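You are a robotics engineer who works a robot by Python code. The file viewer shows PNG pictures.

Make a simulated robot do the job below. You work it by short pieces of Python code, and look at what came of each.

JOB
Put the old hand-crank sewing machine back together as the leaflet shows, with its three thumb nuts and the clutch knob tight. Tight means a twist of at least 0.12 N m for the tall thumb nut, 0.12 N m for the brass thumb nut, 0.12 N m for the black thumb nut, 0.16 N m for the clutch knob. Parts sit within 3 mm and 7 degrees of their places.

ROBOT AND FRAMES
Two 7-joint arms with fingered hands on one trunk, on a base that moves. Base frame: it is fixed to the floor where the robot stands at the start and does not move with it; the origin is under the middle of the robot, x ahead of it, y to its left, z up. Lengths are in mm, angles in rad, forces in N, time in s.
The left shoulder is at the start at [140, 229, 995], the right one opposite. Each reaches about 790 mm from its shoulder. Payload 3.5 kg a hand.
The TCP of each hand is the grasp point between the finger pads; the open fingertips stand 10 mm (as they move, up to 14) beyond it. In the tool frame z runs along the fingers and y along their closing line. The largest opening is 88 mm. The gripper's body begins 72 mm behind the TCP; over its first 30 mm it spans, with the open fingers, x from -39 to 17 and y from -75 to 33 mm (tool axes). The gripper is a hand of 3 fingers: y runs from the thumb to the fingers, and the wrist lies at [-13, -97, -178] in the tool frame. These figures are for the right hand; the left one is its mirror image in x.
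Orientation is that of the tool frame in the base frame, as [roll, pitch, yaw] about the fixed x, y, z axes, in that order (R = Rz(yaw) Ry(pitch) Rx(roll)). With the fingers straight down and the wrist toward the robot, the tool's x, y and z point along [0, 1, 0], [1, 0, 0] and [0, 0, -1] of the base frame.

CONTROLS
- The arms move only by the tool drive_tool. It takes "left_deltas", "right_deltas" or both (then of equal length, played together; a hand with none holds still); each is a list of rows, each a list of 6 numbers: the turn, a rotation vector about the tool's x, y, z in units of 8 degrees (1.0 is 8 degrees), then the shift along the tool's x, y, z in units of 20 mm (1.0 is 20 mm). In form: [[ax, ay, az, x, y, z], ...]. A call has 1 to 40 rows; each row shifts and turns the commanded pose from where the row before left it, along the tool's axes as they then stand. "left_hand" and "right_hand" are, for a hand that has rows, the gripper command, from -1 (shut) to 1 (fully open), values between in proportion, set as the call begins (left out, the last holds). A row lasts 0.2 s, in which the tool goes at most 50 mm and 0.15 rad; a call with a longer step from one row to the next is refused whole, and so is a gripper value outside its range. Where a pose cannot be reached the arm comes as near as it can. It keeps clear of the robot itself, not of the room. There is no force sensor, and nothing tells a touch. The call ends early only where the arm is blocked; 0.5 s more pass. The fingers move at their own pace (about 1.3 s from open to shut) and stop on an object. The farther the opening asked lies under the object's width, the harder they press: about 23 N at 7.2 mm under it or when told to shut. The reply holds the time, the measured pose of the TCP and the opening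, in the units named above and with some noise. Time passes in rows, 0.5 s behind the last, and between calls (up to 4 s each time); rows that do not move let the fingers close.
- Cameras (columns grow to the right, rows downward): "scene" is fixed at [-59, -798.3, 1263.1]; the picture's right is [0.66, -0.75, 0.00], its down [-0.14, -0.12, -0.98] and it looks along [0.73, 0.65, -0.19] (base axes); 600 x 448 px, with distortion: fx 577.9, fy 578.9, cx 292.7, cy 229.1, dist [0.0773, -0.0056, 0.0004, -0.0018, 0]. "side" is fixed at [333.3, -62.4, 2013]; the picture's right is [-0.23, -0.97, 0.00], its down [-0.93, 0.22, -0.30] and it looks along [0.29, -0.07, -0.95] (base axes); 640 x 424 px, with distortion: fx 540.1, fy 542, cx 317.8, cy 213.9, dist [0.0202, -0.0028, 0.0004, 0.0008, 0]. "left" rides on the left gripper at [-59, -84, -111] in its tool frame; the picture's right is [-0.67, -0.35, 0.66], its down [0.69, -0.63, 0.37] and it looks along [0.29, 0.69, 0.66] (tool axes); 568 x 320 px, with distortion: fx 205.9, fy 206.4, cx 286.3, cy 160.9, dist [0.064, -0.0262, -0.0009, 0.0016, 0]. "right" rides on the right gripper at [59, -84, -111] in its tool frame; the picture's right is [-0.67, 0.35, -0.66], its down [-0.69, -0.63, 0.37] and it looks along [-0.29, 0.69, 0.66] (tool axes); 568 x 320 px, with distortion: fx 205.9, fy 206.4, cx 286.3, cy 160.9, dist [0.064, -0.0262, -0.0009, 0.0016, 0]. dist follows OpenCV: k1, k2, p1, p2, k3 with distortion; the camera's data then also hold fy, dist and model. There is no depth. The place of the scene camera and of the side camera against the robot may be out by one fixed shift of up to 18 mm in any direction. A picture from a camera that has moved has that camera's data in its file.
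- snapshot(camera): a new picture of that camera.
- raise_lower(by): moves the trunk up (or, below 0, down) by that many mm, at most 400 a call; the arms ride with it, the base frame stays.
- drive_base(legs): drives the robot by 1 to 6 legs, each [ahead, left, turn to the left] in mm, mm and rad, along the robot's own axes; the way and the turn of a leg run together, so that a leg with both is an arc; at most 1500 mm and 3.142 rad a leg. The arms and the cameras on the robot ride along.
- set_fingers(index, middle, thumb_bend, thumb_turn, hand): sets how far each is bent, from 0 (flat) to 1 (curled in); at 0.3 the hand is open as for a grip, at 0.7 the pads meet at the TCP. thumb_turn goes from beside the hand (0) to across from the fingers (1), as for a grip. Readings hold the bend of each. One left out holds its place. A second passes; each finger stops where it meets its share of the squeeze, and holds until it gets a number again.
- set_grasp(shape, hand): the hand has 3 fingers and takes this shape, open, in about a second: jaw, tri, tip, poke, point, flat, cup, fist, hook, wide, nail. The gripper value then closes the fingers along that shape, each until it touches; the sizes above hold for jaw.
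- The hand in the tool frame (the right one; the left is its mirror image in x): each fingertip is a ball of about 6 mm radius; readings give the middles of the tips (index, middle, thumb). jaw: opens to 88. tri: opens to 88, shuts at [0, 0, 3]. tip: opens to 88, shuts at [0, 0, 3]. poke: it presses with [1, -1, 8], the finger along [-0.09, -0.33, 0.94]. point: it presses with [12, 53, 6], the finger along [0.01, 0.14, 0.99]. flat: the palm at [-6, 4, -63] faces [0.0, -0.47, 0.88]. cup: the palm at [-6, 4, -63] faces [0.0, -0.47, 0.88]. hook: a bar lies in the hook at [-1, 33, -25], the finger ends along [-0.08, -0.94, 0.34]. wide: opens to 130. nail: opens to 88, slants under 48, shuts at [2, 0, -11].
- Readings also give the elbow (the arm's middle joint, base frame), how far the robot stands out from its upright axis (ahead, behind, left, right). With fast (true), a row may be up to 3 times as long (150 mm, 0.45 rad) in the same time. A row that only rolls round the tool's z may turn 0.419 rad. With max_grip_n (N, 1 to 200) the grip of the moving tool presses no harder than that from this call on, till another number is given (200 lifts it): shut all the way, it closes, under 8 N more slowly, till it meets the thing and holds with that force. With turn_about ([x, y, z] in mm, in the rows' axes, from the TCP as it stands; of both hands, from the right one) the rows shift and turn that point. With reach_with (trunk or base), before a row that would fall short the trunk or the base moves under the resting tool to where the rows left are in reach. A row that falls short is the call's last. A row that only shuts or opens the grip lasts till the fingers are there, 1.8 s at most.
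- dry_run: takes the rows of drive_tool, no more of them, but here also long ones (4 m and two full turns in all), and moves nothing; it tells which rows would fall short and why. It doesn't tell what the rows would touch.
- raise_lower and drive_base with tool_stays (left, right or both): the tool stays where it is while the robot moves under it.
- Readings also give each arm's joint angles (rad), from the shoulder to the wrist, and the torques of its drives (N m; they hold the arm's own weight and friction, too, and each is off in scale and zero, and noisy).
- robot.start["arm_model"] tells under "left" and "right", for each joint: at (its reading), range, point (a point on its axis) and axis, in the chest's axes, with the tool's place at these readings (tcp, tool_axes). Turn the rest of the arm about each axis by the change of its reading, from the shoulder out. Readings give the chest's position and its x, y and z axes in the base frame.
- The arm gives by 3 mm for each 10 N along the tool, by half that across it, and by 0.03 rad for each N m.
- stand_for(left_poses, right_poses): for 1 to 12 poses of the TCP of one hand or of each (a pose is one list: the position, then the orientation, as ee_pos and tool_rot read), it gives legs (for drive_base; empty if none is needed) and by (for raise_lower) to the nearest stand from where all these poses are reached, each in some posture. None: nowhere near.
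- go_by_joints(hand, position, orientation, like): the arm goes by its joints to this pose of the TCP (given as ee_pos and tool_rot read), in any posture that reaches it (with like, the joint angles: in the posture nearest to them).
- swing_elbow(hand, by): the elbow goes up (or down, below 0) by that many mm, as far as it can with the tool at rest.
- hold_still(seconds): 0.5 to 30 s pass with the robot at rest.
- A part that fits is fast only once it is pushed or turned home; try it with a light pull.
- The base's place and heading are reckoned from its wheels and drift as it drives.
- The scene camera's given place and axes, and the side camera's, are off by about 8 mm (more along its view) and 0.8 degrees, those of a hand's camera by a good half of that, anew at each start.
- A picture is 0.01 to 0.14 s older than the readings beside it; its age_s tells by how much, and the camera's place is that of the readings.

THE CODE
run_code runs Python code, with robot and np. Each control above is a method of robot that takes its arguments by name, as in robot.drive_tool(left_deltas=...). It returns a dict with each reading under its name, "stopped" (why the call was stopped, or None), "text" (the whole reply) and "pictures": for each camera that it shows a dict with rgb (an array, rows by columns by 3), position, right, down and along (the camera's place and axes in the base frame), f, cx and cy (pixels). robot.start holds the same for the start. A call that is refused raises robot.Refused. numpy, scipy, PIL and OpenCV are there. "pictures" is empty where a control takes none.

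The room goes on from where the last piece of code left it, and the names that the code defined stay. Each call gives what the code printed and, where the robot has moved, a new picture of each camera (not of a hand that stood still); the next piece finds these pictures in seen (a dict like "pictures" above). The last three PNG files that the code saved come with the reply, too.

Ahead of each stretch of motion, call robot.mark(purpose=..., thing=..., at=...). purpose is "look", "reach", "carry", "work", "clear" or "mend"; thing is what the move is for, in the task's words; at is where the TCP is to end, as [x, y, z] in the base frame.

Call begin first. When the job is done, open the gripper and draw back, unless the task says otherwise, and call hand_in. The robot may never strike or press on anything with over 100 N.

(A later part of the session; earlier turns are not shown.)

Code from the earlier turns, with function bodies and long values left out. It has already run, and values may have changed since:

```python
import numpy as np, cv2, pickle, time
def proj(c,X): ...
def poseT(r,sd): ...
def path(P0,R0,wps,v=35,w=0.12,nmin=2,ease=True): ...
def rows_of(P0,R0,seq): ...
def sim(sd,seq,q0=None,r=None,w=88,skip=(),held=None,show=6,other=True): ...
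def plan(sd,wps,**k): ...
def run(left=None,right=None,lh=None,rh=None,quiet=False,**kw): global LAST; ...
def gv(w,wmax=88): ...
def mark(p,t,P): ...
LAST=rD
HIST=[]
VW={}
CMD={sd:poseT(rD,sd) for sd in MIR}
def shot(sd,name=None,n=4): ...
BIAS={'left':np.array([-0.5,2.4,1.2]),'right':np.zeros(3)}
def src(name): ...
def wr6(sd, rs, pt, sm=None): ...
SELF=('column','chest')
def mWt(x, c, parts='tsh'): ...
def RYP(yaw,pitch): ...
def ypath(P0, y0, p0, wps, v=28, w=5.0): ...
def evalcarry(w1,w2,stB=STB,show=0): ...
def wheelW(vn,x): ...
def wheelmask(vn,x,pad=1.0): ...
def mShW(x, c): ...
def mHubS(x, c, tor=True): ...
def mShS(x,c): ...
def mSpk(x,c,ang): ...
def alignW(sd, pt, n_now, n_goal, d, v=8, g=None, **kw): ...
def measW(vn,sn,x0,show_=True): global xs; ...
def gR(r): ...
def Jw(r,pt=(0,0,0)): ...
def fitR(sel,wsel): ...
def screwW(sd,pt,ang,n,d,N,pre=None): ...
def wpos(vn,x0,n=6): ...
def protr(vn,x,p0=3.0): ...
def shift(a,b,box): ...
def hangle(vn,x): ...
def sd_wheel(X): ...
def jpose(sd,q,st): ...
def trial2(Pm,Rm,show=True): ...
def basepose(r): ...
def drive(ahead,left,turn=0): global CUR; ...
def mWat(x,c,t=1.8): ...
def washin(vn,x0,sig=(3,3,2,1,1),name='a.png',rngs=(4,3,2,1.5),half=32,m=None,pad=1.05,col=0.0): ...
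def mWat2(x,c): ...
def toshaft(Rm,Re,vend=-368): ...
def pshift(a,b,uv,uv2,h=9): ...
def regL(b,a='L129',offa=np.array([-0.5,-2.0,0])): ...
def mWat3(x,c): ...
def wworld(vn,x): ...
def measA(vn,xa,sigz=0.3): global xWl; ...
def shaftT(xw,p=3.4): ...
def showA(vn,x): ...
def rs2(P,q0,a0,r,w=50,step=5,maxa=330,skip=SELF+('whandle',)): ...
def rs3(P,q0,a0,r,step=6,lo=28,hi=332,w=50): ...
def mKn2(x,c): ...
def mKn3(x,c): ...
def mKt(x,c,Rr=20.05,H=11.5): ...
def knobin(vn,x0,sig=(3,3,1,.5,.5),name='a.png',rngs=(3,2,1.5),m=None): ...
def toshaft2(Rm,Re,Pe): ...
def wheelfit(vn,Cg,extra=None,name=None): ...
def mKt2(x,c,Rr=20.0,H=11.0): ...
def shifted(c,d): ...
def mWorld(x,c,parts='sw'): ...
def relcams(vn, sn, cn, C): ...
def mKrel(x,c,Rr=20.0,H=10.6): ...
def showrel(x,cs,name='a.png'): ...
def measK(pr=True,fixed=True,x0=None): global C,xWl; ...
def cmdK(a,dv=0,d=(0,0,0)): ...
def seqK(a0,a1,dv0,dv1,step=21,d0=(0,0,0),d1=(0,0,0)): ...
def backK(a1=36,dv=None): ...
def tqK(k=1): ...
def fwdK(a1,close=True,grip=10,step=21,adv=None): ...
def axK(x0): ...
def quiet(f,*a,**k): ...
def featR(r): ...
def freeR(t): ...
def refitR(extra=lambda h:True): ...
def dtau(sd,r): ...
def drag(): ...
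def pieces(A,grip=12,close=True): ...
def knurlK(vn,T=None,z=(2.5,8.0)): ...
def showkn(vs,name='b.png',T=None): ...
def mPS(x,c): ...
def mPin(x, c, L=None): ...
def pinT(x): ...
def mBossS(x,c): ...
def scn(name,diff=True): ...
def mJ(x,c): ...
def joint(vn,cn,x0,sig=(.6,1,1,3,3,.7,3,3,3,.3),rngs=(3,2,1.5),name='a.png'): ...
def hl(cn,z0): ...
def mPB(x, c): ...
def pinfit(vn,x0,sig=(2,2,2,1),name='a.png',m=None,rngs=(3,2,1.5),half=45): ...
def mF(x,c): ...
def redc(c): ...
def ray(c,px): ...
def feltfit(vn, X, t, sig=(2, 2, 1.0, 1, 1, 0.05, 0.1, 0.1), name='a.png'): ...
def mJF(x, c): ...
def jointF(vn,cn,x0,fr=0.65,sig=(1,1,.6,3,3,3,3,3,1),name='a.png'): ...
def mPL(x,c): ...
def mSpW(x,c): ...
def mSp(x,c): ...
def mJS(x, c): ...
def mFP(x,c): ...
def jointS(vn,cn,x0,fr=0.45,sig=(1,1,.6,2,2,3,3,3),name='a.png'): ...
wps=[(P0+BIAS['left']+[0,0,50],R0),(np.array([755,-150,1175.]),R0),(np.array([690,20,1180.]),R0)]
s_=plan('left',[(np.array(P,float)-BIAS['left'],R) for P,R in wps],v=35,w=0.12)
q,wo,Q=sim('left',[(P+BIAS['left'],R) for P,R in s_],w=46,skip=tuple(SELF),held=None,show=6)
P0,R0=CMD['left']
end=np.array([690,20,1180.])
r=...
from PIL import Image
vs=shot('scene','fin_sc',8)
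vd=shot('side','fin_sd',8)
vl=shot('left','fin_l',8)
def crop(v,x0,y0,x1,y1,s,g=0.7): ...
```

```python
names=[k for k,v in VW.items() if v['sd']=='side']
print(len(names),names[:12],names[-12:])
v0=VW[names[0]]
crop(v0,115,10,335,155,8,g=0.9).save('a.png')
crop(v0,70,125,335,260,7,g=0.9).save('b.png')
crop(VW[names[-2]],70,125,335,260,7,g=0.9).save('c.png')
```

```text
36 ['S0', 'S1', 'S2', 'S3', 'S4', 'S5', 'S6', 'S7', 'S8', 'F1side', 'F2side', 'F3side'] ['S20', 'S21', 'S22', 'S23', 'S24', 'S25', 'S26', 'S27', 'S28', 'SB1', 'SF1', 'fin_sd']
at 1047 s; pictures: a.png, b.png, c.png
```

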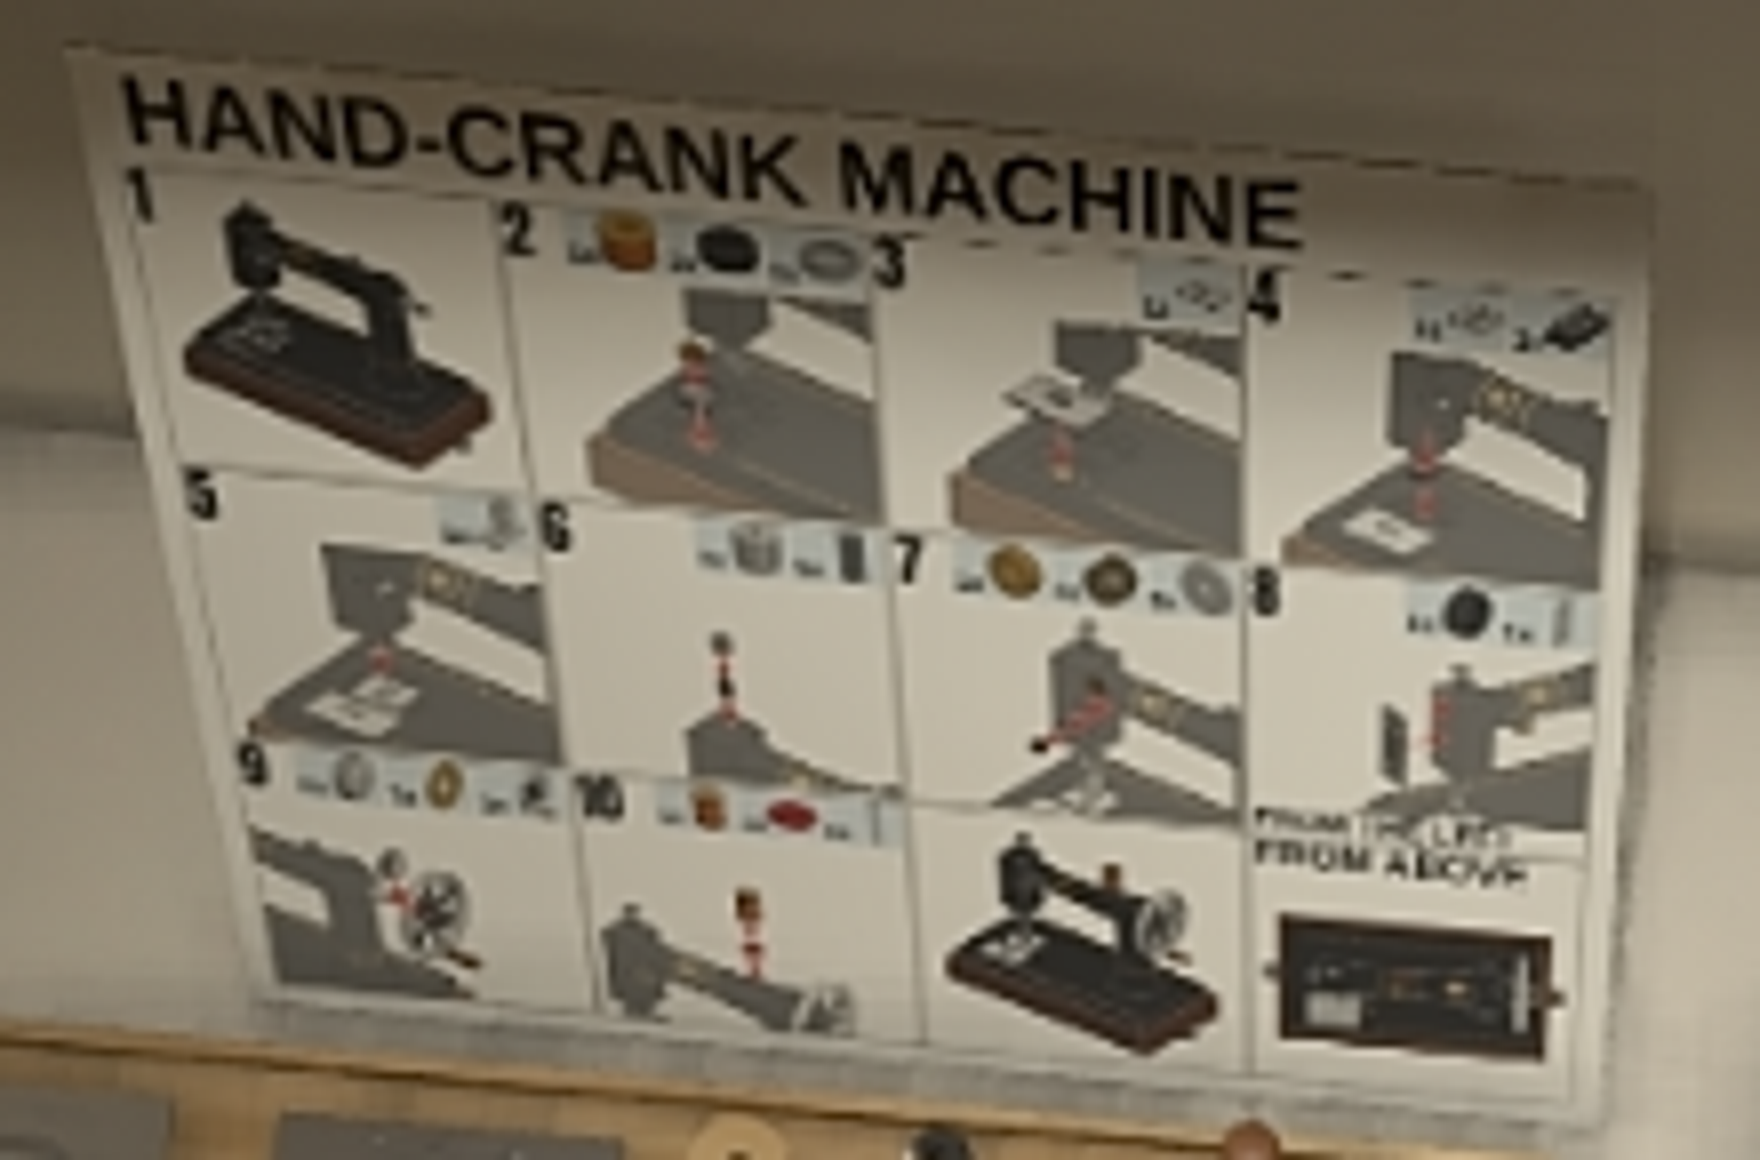

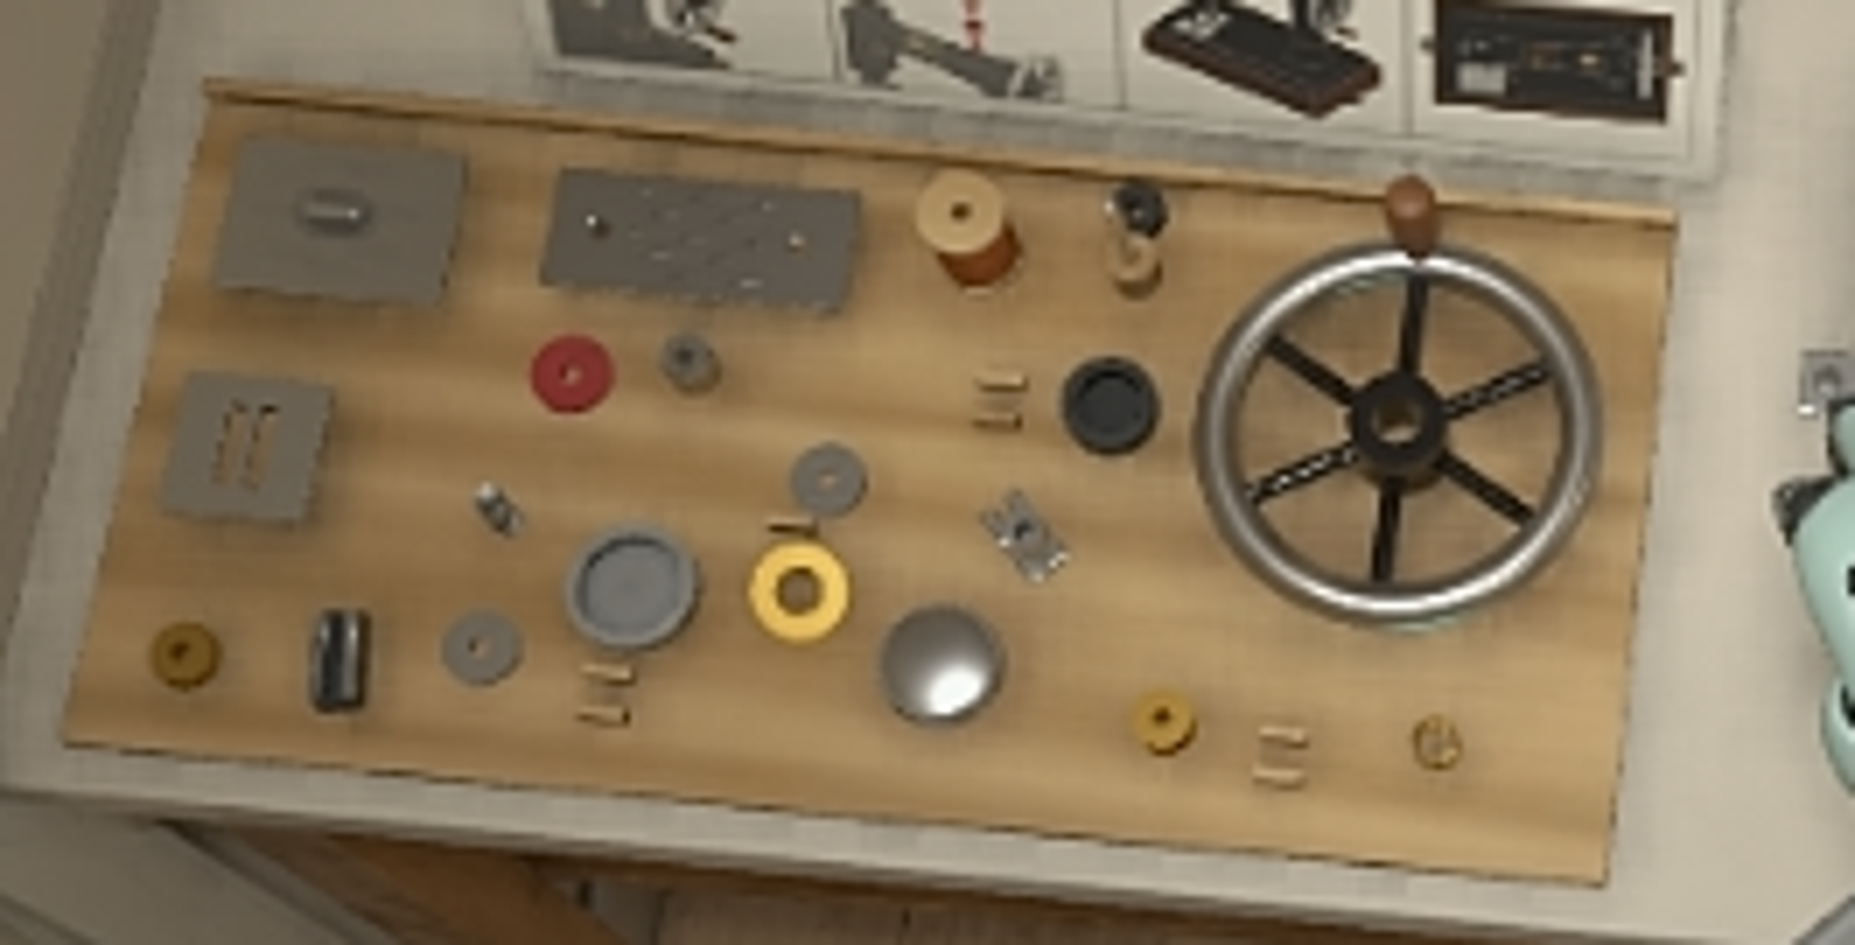

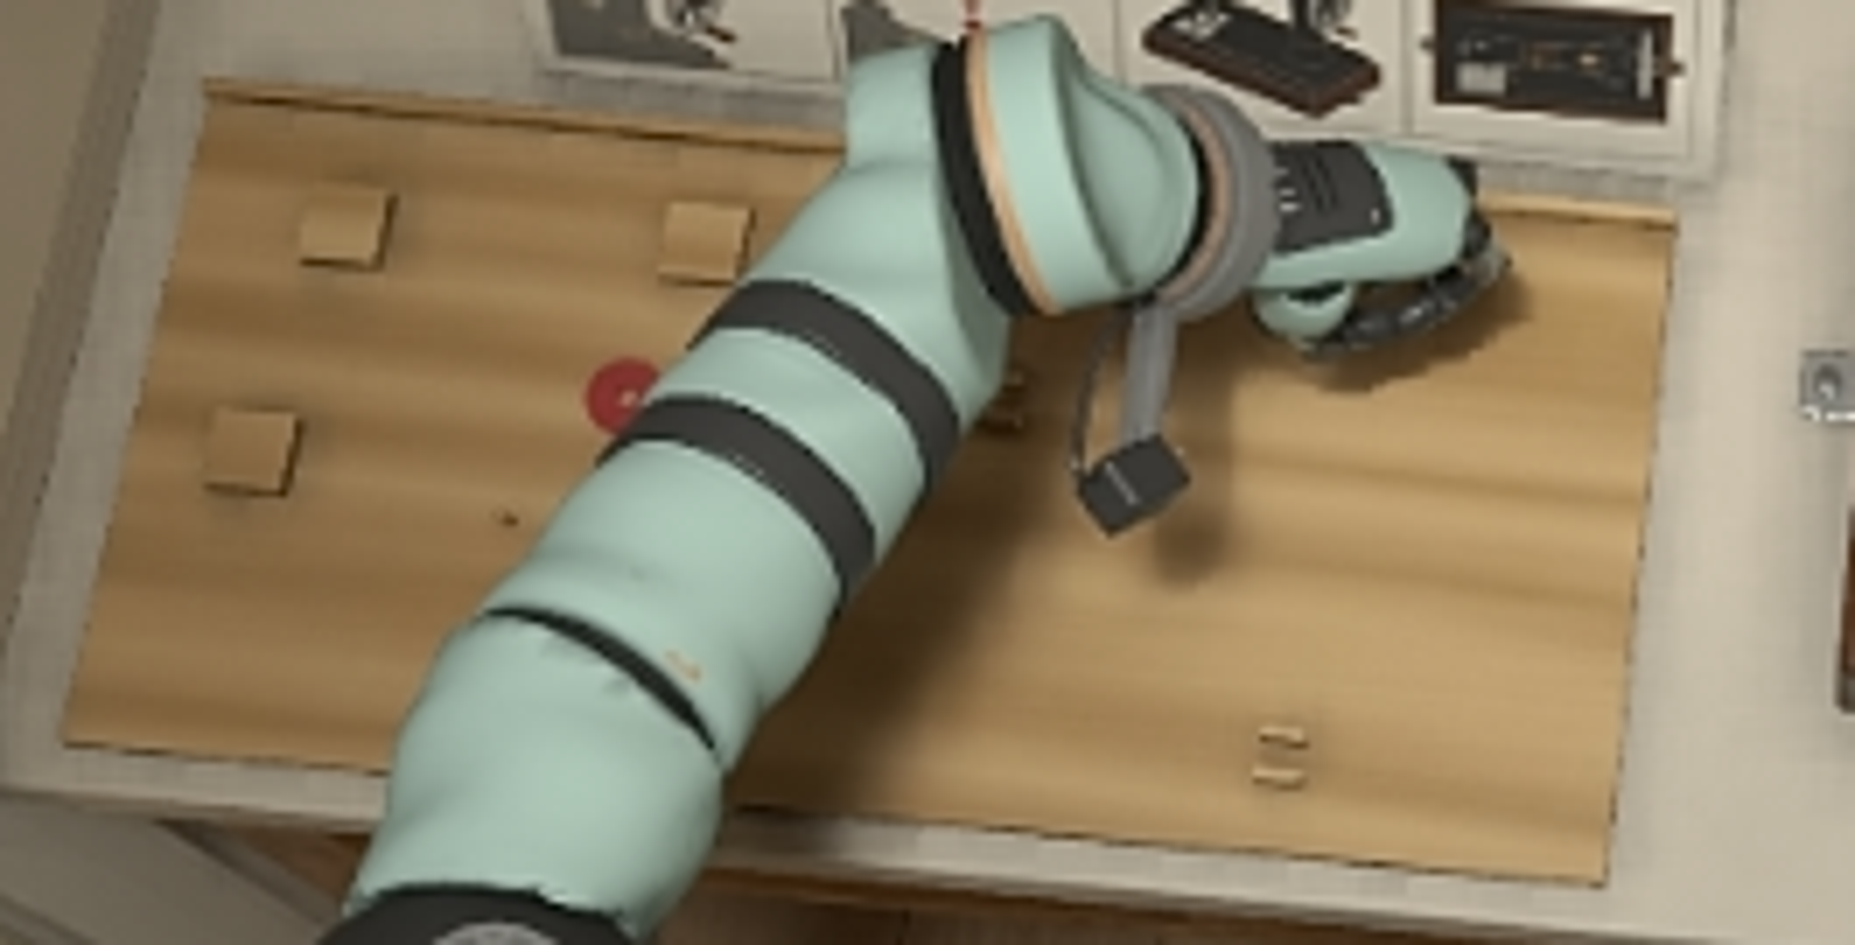

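```python
vr=shot('right','fin_r',6)
c=scn('fin_sc')
s=20
p0=proj(c,np.array([0,0,25.])); x0,y0=int(p0[0])-22,int(p0[1])-30
im=np.array(crop(vs,x0,y0,x0+44,y0+60,s,g=0.7)).copy()
for z in (0,2,10,20,30,40,50):
    p=proj(c,np.array([0,0,float(z)])); u=(p[0]-x0+0.5)*s; v=(p[1]-y0+0.5)*s
    cv2.drawMarker(im,(int(u),int(v)),(0,255,255),cv2.MARKER_CROSS,14,1); cv2.putText(im,str(z),(int(u)+12,int(v)+4),0,0.5,(0,255,255),1)
th=np.linspace(0,2*np.pi,60)
for z,rr,col in ((0,12,(255,0,255)),(2,12,(255,0,255)),(2,15,(0,255,0)),(42,15,(0,255,0))):
    U=proj(c,np.c_[rr*np.cos(th),rr*np.sin(th),z+0*th]); pts=np.round((U-[x0,y0]+0.5)*s).astype(np.int32)
    cv2.polylines(im,[pts],True,col,1)
Image.fromarray(im).save('a.png')
crop(vr,0,0,568,320,3).save('b.png')
crop(vd,345,115,425,215,14,g=0.6).save('c.png')
```

```text
fin_r ee-cmd [-1.3 -0.8 -0.4] cam-cmd [-1.4 -0.6 -0.1] rot [ 0.12 -0.36 -0.06]
at 1047 s; pictures: a.png, b.png, c.png
```

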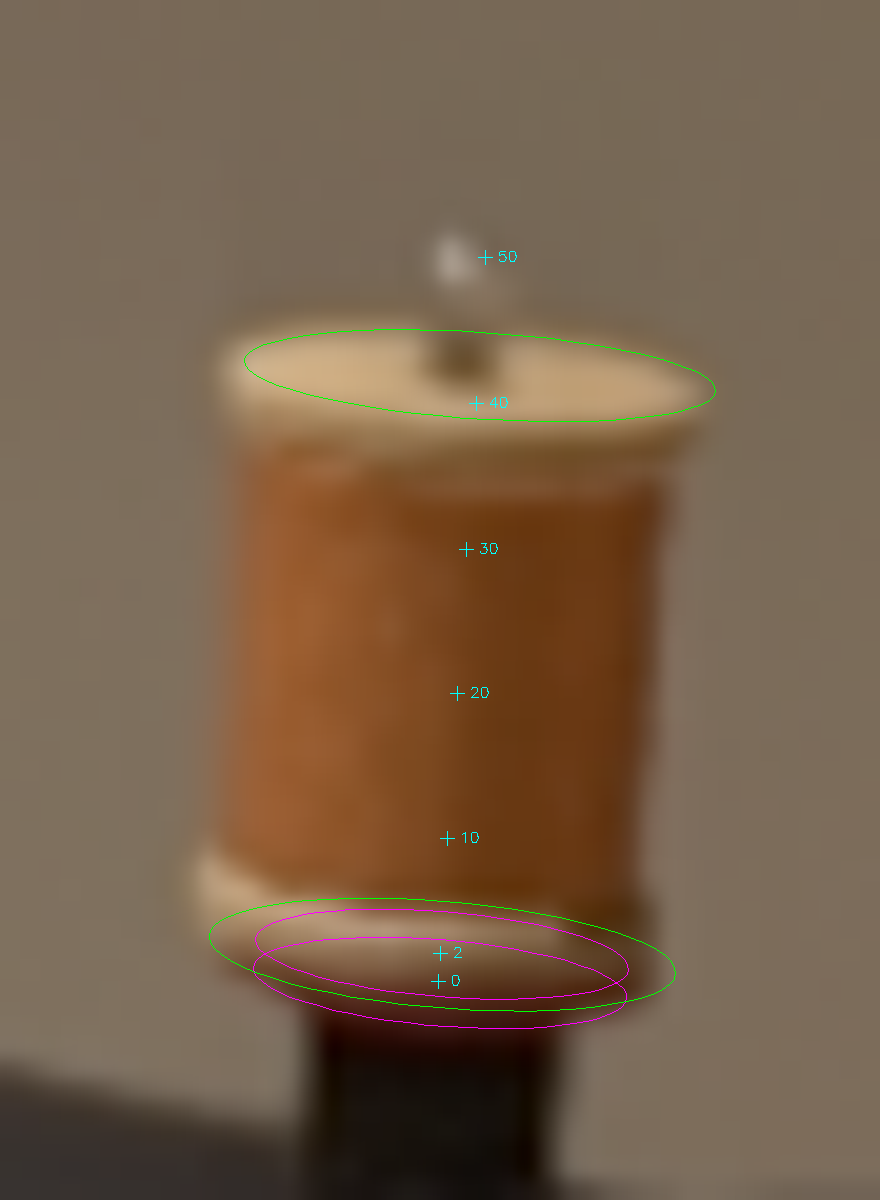

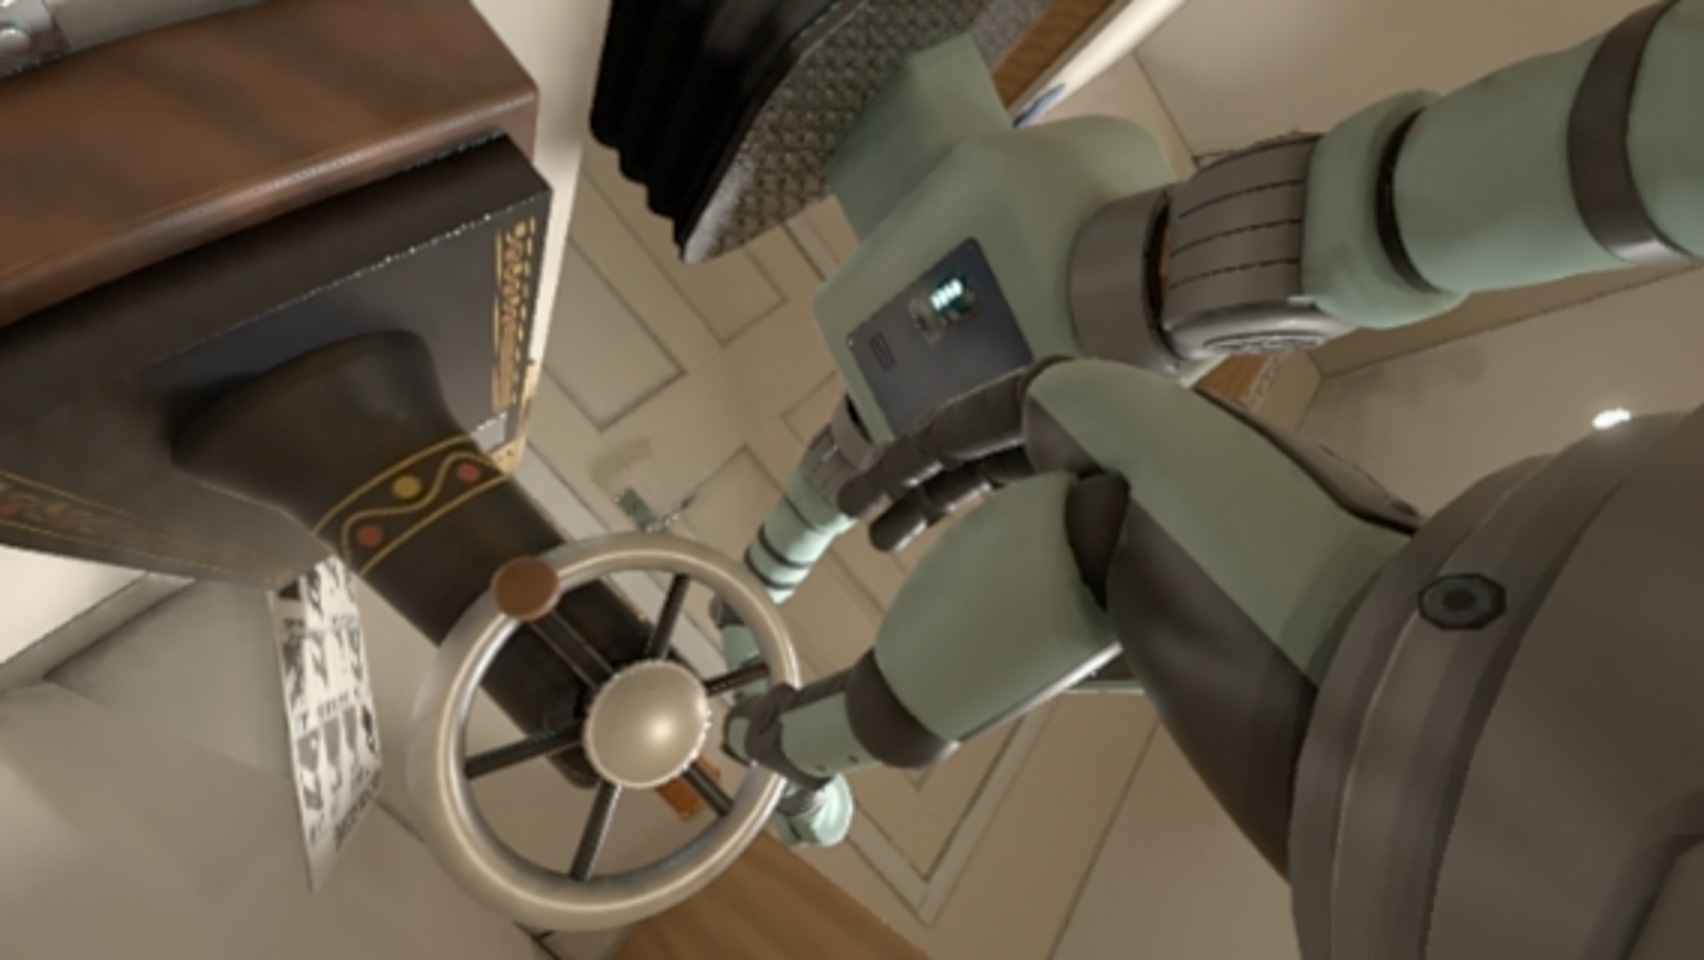

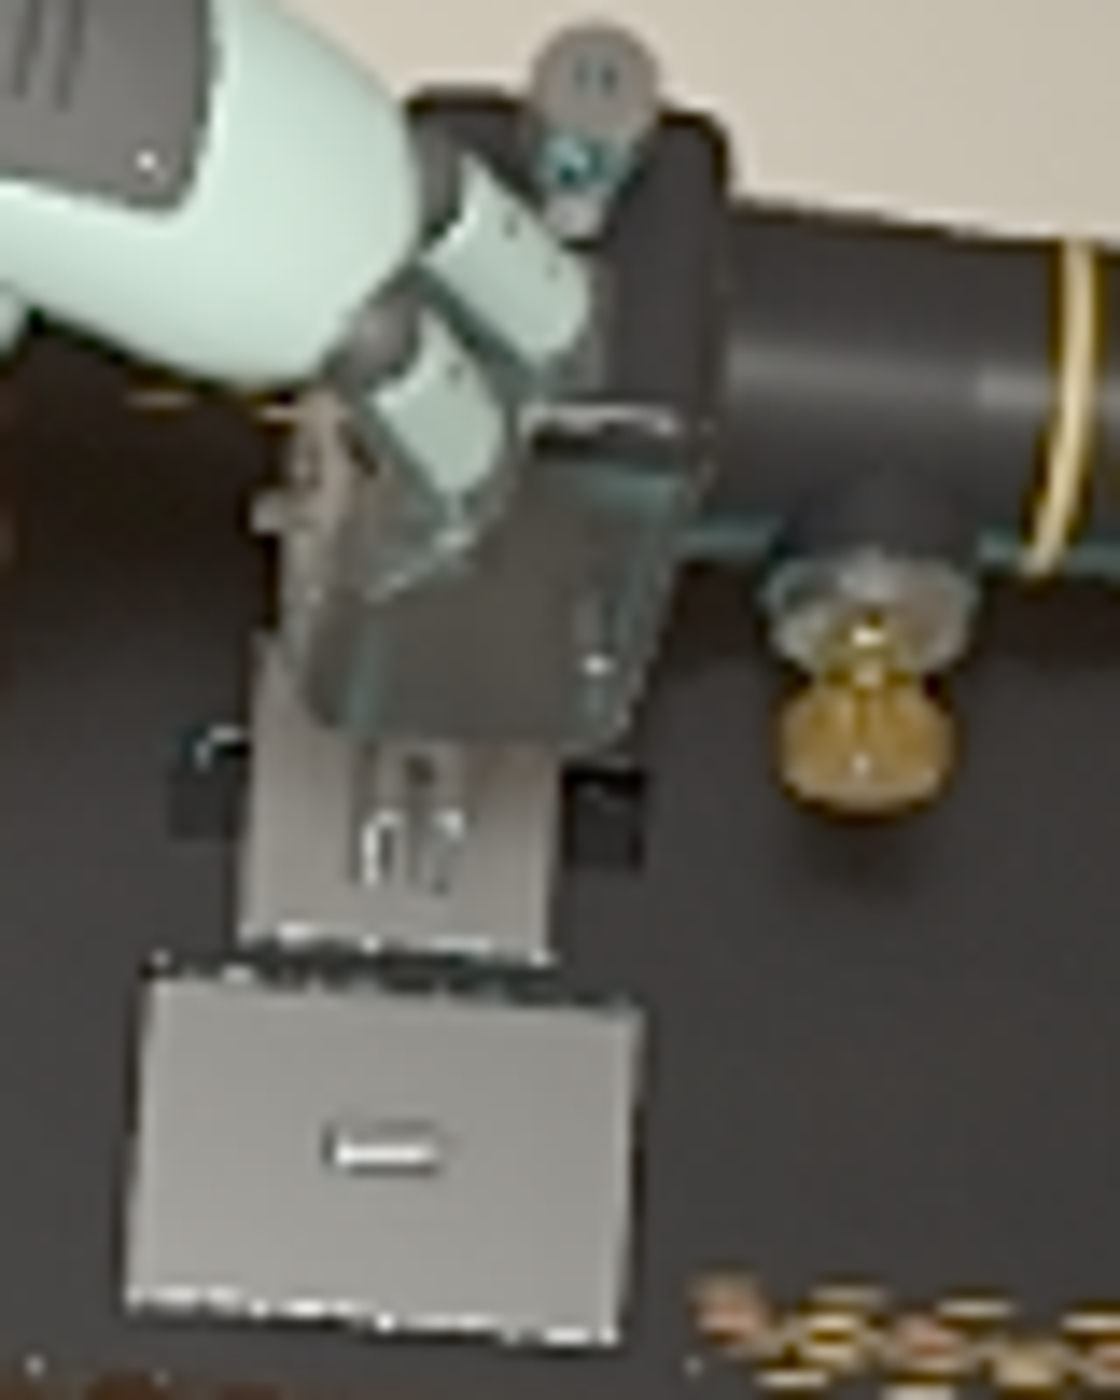

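```python
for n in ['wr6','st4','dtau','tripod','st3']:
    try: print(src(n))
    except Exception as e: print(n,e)
idx=[]
for i,h in enumerate(HIST):
    for sd in ('left','right'):
        P,R=poseT(h,sd)
        if np.linalg.norm(P[:2]-[795,-41])<25 and 1075<P[2]<1125: idx.append((i,sd))
print(idx[0],idx[-1],len(idx))
```

```text
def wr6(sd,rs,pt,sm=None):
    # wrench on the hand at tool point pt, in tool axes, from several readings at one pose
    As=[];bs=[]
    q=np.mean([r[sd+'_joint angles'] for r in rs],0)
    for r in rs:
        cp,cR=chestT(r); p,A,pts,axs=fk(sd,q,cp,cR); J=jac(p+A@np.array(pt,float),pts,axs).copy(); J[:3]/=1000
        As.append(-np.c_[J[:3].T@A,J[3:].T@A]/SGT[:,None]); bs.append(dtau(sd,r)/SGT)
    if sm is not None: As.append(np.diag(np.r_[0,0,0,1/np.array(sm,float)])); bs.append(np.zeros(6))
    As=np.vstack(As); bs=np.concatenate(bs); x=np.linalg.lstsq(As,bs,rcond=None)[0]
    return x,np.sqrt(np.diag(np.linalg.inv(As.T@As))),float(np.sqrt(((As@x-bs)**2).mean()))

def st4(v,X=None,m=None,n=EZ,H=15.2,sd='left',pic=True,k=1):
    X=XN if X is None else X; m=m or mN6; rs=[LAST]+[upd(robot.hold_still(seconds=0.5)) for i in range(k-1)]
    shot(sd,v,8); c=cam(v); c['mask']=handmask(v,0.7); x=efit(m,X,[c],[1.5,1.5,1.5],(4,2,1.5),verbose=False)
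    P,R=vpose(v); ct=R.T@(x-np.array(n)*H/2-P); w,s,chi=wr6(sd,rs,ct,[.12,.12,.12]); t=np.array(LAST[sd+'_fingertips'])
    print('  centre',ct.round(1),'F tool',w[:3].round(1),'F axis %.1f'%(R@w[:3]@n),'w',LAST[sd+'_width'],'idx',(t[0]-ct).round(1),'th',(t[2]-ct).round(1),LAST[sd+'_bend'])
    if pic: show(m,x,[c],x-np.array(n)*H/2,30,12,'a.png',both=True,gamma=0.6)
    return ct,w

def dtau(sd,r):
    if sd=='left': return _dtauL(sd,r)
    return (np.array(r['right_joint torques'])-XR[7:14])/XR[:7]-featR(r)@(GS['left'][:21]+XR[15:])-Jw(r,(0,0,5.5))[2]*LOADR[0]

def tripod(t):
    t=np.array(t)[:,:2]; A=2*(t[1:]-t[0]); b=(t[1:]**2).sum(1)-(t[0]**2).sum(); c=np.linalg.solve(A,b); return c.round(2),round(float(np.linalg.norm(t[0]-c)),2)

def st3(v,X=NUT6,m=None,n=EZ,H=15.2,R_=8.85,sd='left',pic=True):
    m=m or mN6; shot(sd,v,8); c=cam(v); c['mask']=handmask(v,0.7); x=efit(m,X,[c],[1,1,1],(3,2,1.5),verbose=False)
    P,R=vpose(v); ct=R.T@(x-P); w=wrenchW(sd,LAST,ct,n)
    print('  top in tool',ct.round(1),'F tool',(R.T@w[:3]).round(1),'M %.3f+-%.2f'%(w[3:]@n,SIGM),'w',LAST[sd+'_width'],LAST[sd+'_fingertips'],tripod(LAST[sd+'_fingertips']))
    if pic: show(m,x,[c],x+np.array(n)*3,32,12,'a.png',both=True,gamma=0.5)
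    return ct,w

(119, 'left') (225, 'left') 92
at 1047 s; pictures: none, as the robot has not moved
```

```python
for i in range(160,228):
    h=HIST[i]; P,R=poseT(h,'left')
    ct=R.T@(np.array([795,-41,1087.])-P)
    try:
        w,s,chi=wr6('left',[h],ct,[.3,.3,.6]); F=R@w[:3]; M=R@w[3:]
    except Exception as e:
        F=M=np.zeros(3); s=np.zeros(6)
    print(i,'%.0f'%h['clock'],P.round(0),'yaw %.0f'%np.degrees(np.arctan2(R[1,1],R[0,1])),'tz %.2f'%R[2,2],h['left_shape'][:3],'w%.0f'%h['left_width'],'F',F.round(0),'Mz %.2f'%M[2],'t7 %.2f'%h['left_joint torques'][6])
print(s)
```

```text
160 296 [ 796.  -35. 1093.] yaw -135 tz -1.00 jaw w10 F [-3. -0. -2.] Mz 0.12 t7 0.00
161 300 [ 794.  -35. 1092.] yaw 40 tz -1.00 jaw w26 F [ 1.  0. -0.] Mz 0.06 t7 -0.08
162 304 [ 797.  -36. 1092.] yaw -138 tz -1.00 jaw w10 F [ 3.  3. -0.] Mz 0.19 t7 0.07
163 307 [ 793.  -34. 1092.] yaw 40 tz -1.00 jaw w27 F [-0.  1. -1.] Mz -0.19 t7 -0.06
164 311 [ 798.  -38. 1092.] yaw -138 tz -1.00 jaw w8 F [ 5. -2.  0.] Mz 0.14 t7 0.18
165 314 [ 795.  -36. 1090.] yaw 40 tz -1.00 jaw w25 F [ 0.  1. -0.] Mz -0.01 t7 -0.06
166 318 [ 797.  -40. 1090.] yaw -138 tz -1.00 jaw w5 F [ 9. -8. -1.] Mz 0.14 t7 0.33
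167 320 [ 793.  -35. 1092.] yaw -50 tz -1.00 jaw w27 F [-2.  1. -1.] Mz 0.14 t7 -0.08
168 322 [ 794.  -35. 1092.] yaw -50 tz -1.00 jaw w10 F [-3. -1. -1.] Mz 0.12 t7 -0.07
169 323 [ 794.  -35. 1092.] yaw -64 tz -1.00 jaw w8 F [1. 2. 2.] Mz 0.09 t7 -0.01
170 324 [ 795.  -35. 1091.] yaw -78 tz -1.00 jaw w8 F [-0.  0. -1.] Mz 0.02 t7 -0.10
171 327 [ 798.  -28. 1118.] yaw -66 tz -1.00 jaw w37 F [-1. -1. -0.] Mz 0.16 t7 -0.07
172 328 [ 798.  -28. 1118.] yaw -66 tz -1.00 tip w84 F [-0.  0. -0.] Mz -0.00 t7 0.00
173 331 [ 794.  -35. 1088.] yaw -8 tz -0.47 tip w31 F [ 1. -1.  0.] Mz -0.16 t7 -0.01
174 332 [ 797.  -34. 1086.] yaw -8 tz -0.47 tip w14 F [-2. -2. -5.] Mz 0.03 t7 -0.02
175 333 [ 796.  -38. 1087.] yaw -32 tz -0.47 tip w12 F [-1. -8. -2.] Mz -0.21 t7 -0.01
176 334 [ 793.  -38. 1088.] yaw -56 tz -0.47 tip w11 F [-13. -13.  -2.] Mz 0.33 t7 -0.13
177 335 [ 794.  -35. 1087.] yaw -63 tz -0.47 tip w11 F [-11. -14.  -2.] Mz 0.21 t7 -0.17
178 336 [ 792.  -35. 1092.] yaw -63 tz -0.47 tip w11 F [-14. -10. -14.] Mz 0.48 t7 0.23
179 336 [ 792.  -35. 1092.] yaw -63 tz -0.47 tip w11 F [-13. -10. -14.] Mz 0.00 t7 0.23
180 339 [ 795.  -35. 1086.] yaw -6 tz -0.14 tip w34 F [-0.  0.  0.] Mz -0.01 t7 -0.03
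181 339 [ 795.  -37. 1088.] yaw -6 tz -0.14 tip w25 F [-1.  1. -0.] Mz 0.08 t7 -0.06
182 340 [ 795.  -42. 1088.] yaw -6 tz -0.14 tip w14 F [-3. -7. -0.] Mz 0.16 t7 -0.02
183 341 [ 798.  -40. 1087.] yaw -6 tz -0.14 tip w12 F [-12. -15.  -2.] Mz -0.06 t7 0.20
184 342 [ 798.  -42. 1087.] yaw -22 tz -0.14 tip w11 F [-15.  -8.  -1.] Mz 0.32 t7 0.14
185 343 [ 799.  -43. 1088.] yaw -41 tz -0.14 tip w11 F [-17.  -8.  -3.] Mz -0.05 t7 0.24
186 344 [ 797.  -37. 1087.] yaw -41 tz -0.14 tip w21 F [ 1. -1.  0.] Mz 0.26 t7 -0.10
187 347 [ 795.  -35. 1120.] yaw -35 tz -1.00 tip w44 F [-1.  1. -1.] Mz 0.03 t7 -0.05
188 348 [ 794.  -35. 1121.] yaw -35 tz -1.00 jaw w79 F [-0. -1. -0.] Mz 0.06 t7 -0.04
189 349 [ 794.  -35. 1111.] yaw -35 tz -1.00 jaw w58 F [1. 1. 1.] Mz -0.15 t7 0.01
190 349 [ 794.  -35. 1111.] yaw -35 tz -1.00 jaw w38 F [-0.  0. -0.] Mz -0.01 t7 -0.02
191 351 [ 794.  -35. 1111.] yaw -35 tz -1.00 jaw w0 F [ 0.  0. -0.] Mz -0.01 t7 -0.02
192 352 [ 794.  -35. 1111.] yaw -35 tz -1.00 jaw w3 F [ 0.  0. -0.] Mz -0.06 t7 -0.01
193 353 [ 794.  -36. 1104.] yaw -35 tz -1.00 jaw w6 F [ 4.  1. 20.] Mz -0.14 t7 -0.13
194 354 [ 793.  -36. 1101.] yaw -35 tz -1.00 jaw w7 F [-2.  2. 38.] Mz -0.09 t7 -0.26
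195 355 [ 797.  -38. 1104.] yaw -35 tz -1.00 jaw w5 F [-6.  2. 11.] Mz 0.06 t7 -0.17
196 355 [ 797.  -37. 1104.] yaw -35 tz -1.00 jaw w4 F [-7.  4. 10.] Mz 0.07 t7 -0.15
197 356 [ 797.  -38. 1104.] yaw -35 tz -1.00 jaw w5 F [-5.  4. 11.] Mz -0.03 t7 -0.10
198 357 [ 794.  -39. 1103.] yaw -35 tz -1.00 jaw w6 F [-4.  5. 36.] Mz -0.08 t7 -0.12
199 358 [ 794.  -37. 1102.] yaw -35 tz -1.00 jaw w6 F [-3.  2. 42.] Mz -0.00 t7 -0.32
200 358 [ 794.  -37. 1103.] yaw -35 tz -1.00 jaw w6 F [-4.  1. 40.] Mz 0.26 t7 -0.42
201 358 [ 794.  -37. 1103.] yaw -35 tz -1.00 jaw w6 F [-5.  4. 39.] Mz 0.00 t7 -0.34
202 359 [ 793.  -36. 1102.] yaw -50 tz -1.00 jaw w5 F [-4.  3. 40.] Mz 0.22 t7 -0.38
203 360 [ 793.  -36. 1102.] yaw -50 tz -1.00 jaw w6 F [-3.  5. 40.] Mz 0.10 t7 -0.40
204 360 [ 793.  -36. 1102.] yaw -50 tz -1.00 jaw w6 F [-4.  4. 40.] Mz 0.19 t7 -0.41
205 361 [ 792.  -35. 1104.] yaw -67 tz -1.00 jaw w6 F [-4.  5. 39.] Mz 0.27 t7 -0.45
206 361 [ 791.  -35. 1104.] yaw -67 tz -1.00 jaw w6 F [-2.  5. 39.] Mz 0.10 t7 -0.38
207 362 [ 791.  -35. 1103.] yaw -67 tz -1.00 jaw w6 F [-3.  5. 38.] Mz 0.04 t7 -0.39
208 363 [ 790.  -32. 1101.] yaw -82 tz -1.00 jaw w7 F [-4.  3. 39.] Mz 0.15 t7 -0.41
209 363 [ 790.  -32. 1101.] yaw -82 tz -1.00 jaw w5 F [-4.  3. 38.] Mz 0.02 t7 -0.35
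210 364 [ 789.  -33. 1100.] yaw -82 tz -1.00 jaw w7 F [-5.  3. 37.] Mz 0.05 t7 -0.32
211 365 [ 795.  -32. 1118.] yaw -82 tz -1.00 jaw w31 F [-1.  1.  0.] Mz 0.15 t7 -0.05
212 366 [ 795.  -32. 1118.] yaw -82 tz -1.00 tip w83 F [ 1. -1.  0.] Mz -0.15 t7 0.02
213 369 [ 797.  -36. 1089.] yaw -18 tz -0.13 tip w36 F [ 1. -3. -0.] Mz 0.19 t7 -0.10
214 370 [ 801.  -38. 1088.] yaw -18 tz -0.14 tip w30 F [1. 0. 0.] Mz -0.66 t7 -0.01
215 371 [ 798.  -39. 1087.] yaw -18 tz -0.14 tip w17 F [-8. -1.  0.] Mz 0.42 t7 0.00
216 372 [ 790.  -36. 1089.] yaw -18 tz -0.14 tip w16 F [ 13. -13.   2.] Mz -0.59 t7 -0.18
217 373 [ 790.  -36. 1089.] yaw -18 tz -0.14 tip w16 F [ 10. -11.   2.] Mz 0.25 t7 -0.22
218 374 [ 785.  -35. 1087.] yaw -18 tz -0.14 tip w18 F [ 16. -15.   1.] Mz -0.04 t7 -0.22
219 375 [ 784.  -31. 1088.] yaw -40 tz -0.14 tip w16 F [  8. -18.  -0.] Mz 0.06 t7 -0.21
220 376 [ 786.  -30. 1093.] yaw -40 tz -0.14 tip w15 F [  5. -17. -15.] Mz 0.11 t7 0.11
221 376 [ 786.  -30. 1093.] yaw -40 tz -0.14 tip w15 F [  6. -18. -13.] Mz 0.01 t7 0.06
222 377 [ 784.  -30. 1088.] yaw -40 tz -0.14 tip w17 F [  7. -19.   3.] Mz -0.10 t7 -0.28
223 378 [ 784.  -30. 1088.] yaw -40 tz -0.14 tip w18 F [  7. -19.   3.] Mz -0.02 t7 -0.23
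224 379 [ 787.  -27. 1090.] yaw -66 tz -0.13 tip w17 F [ -3. -18.   3.] Mz 0.13 t7 -0.17
225 381 [ 790.  -24. 1114.] yaw -67 tz -0.20 tip w54 F [-1.  1.  1.] Mz 0.38 t7 -0.08
226 385 [720. 399. 833.] yaw -100 tz -1.00 tip w54 F [-0.  1. -0.] Mz 0.00 t7 0.00
227 386 [720. 398. 833.] yaw -100 tz -1.00 nai w82 F [ 0. -1.  0.] Mz -0.13 t7 -0.04
[0.8  0.59 0.39 0.18 0.12 0.46]
at 1047 s; pictures: none, as the robot has not moved
```

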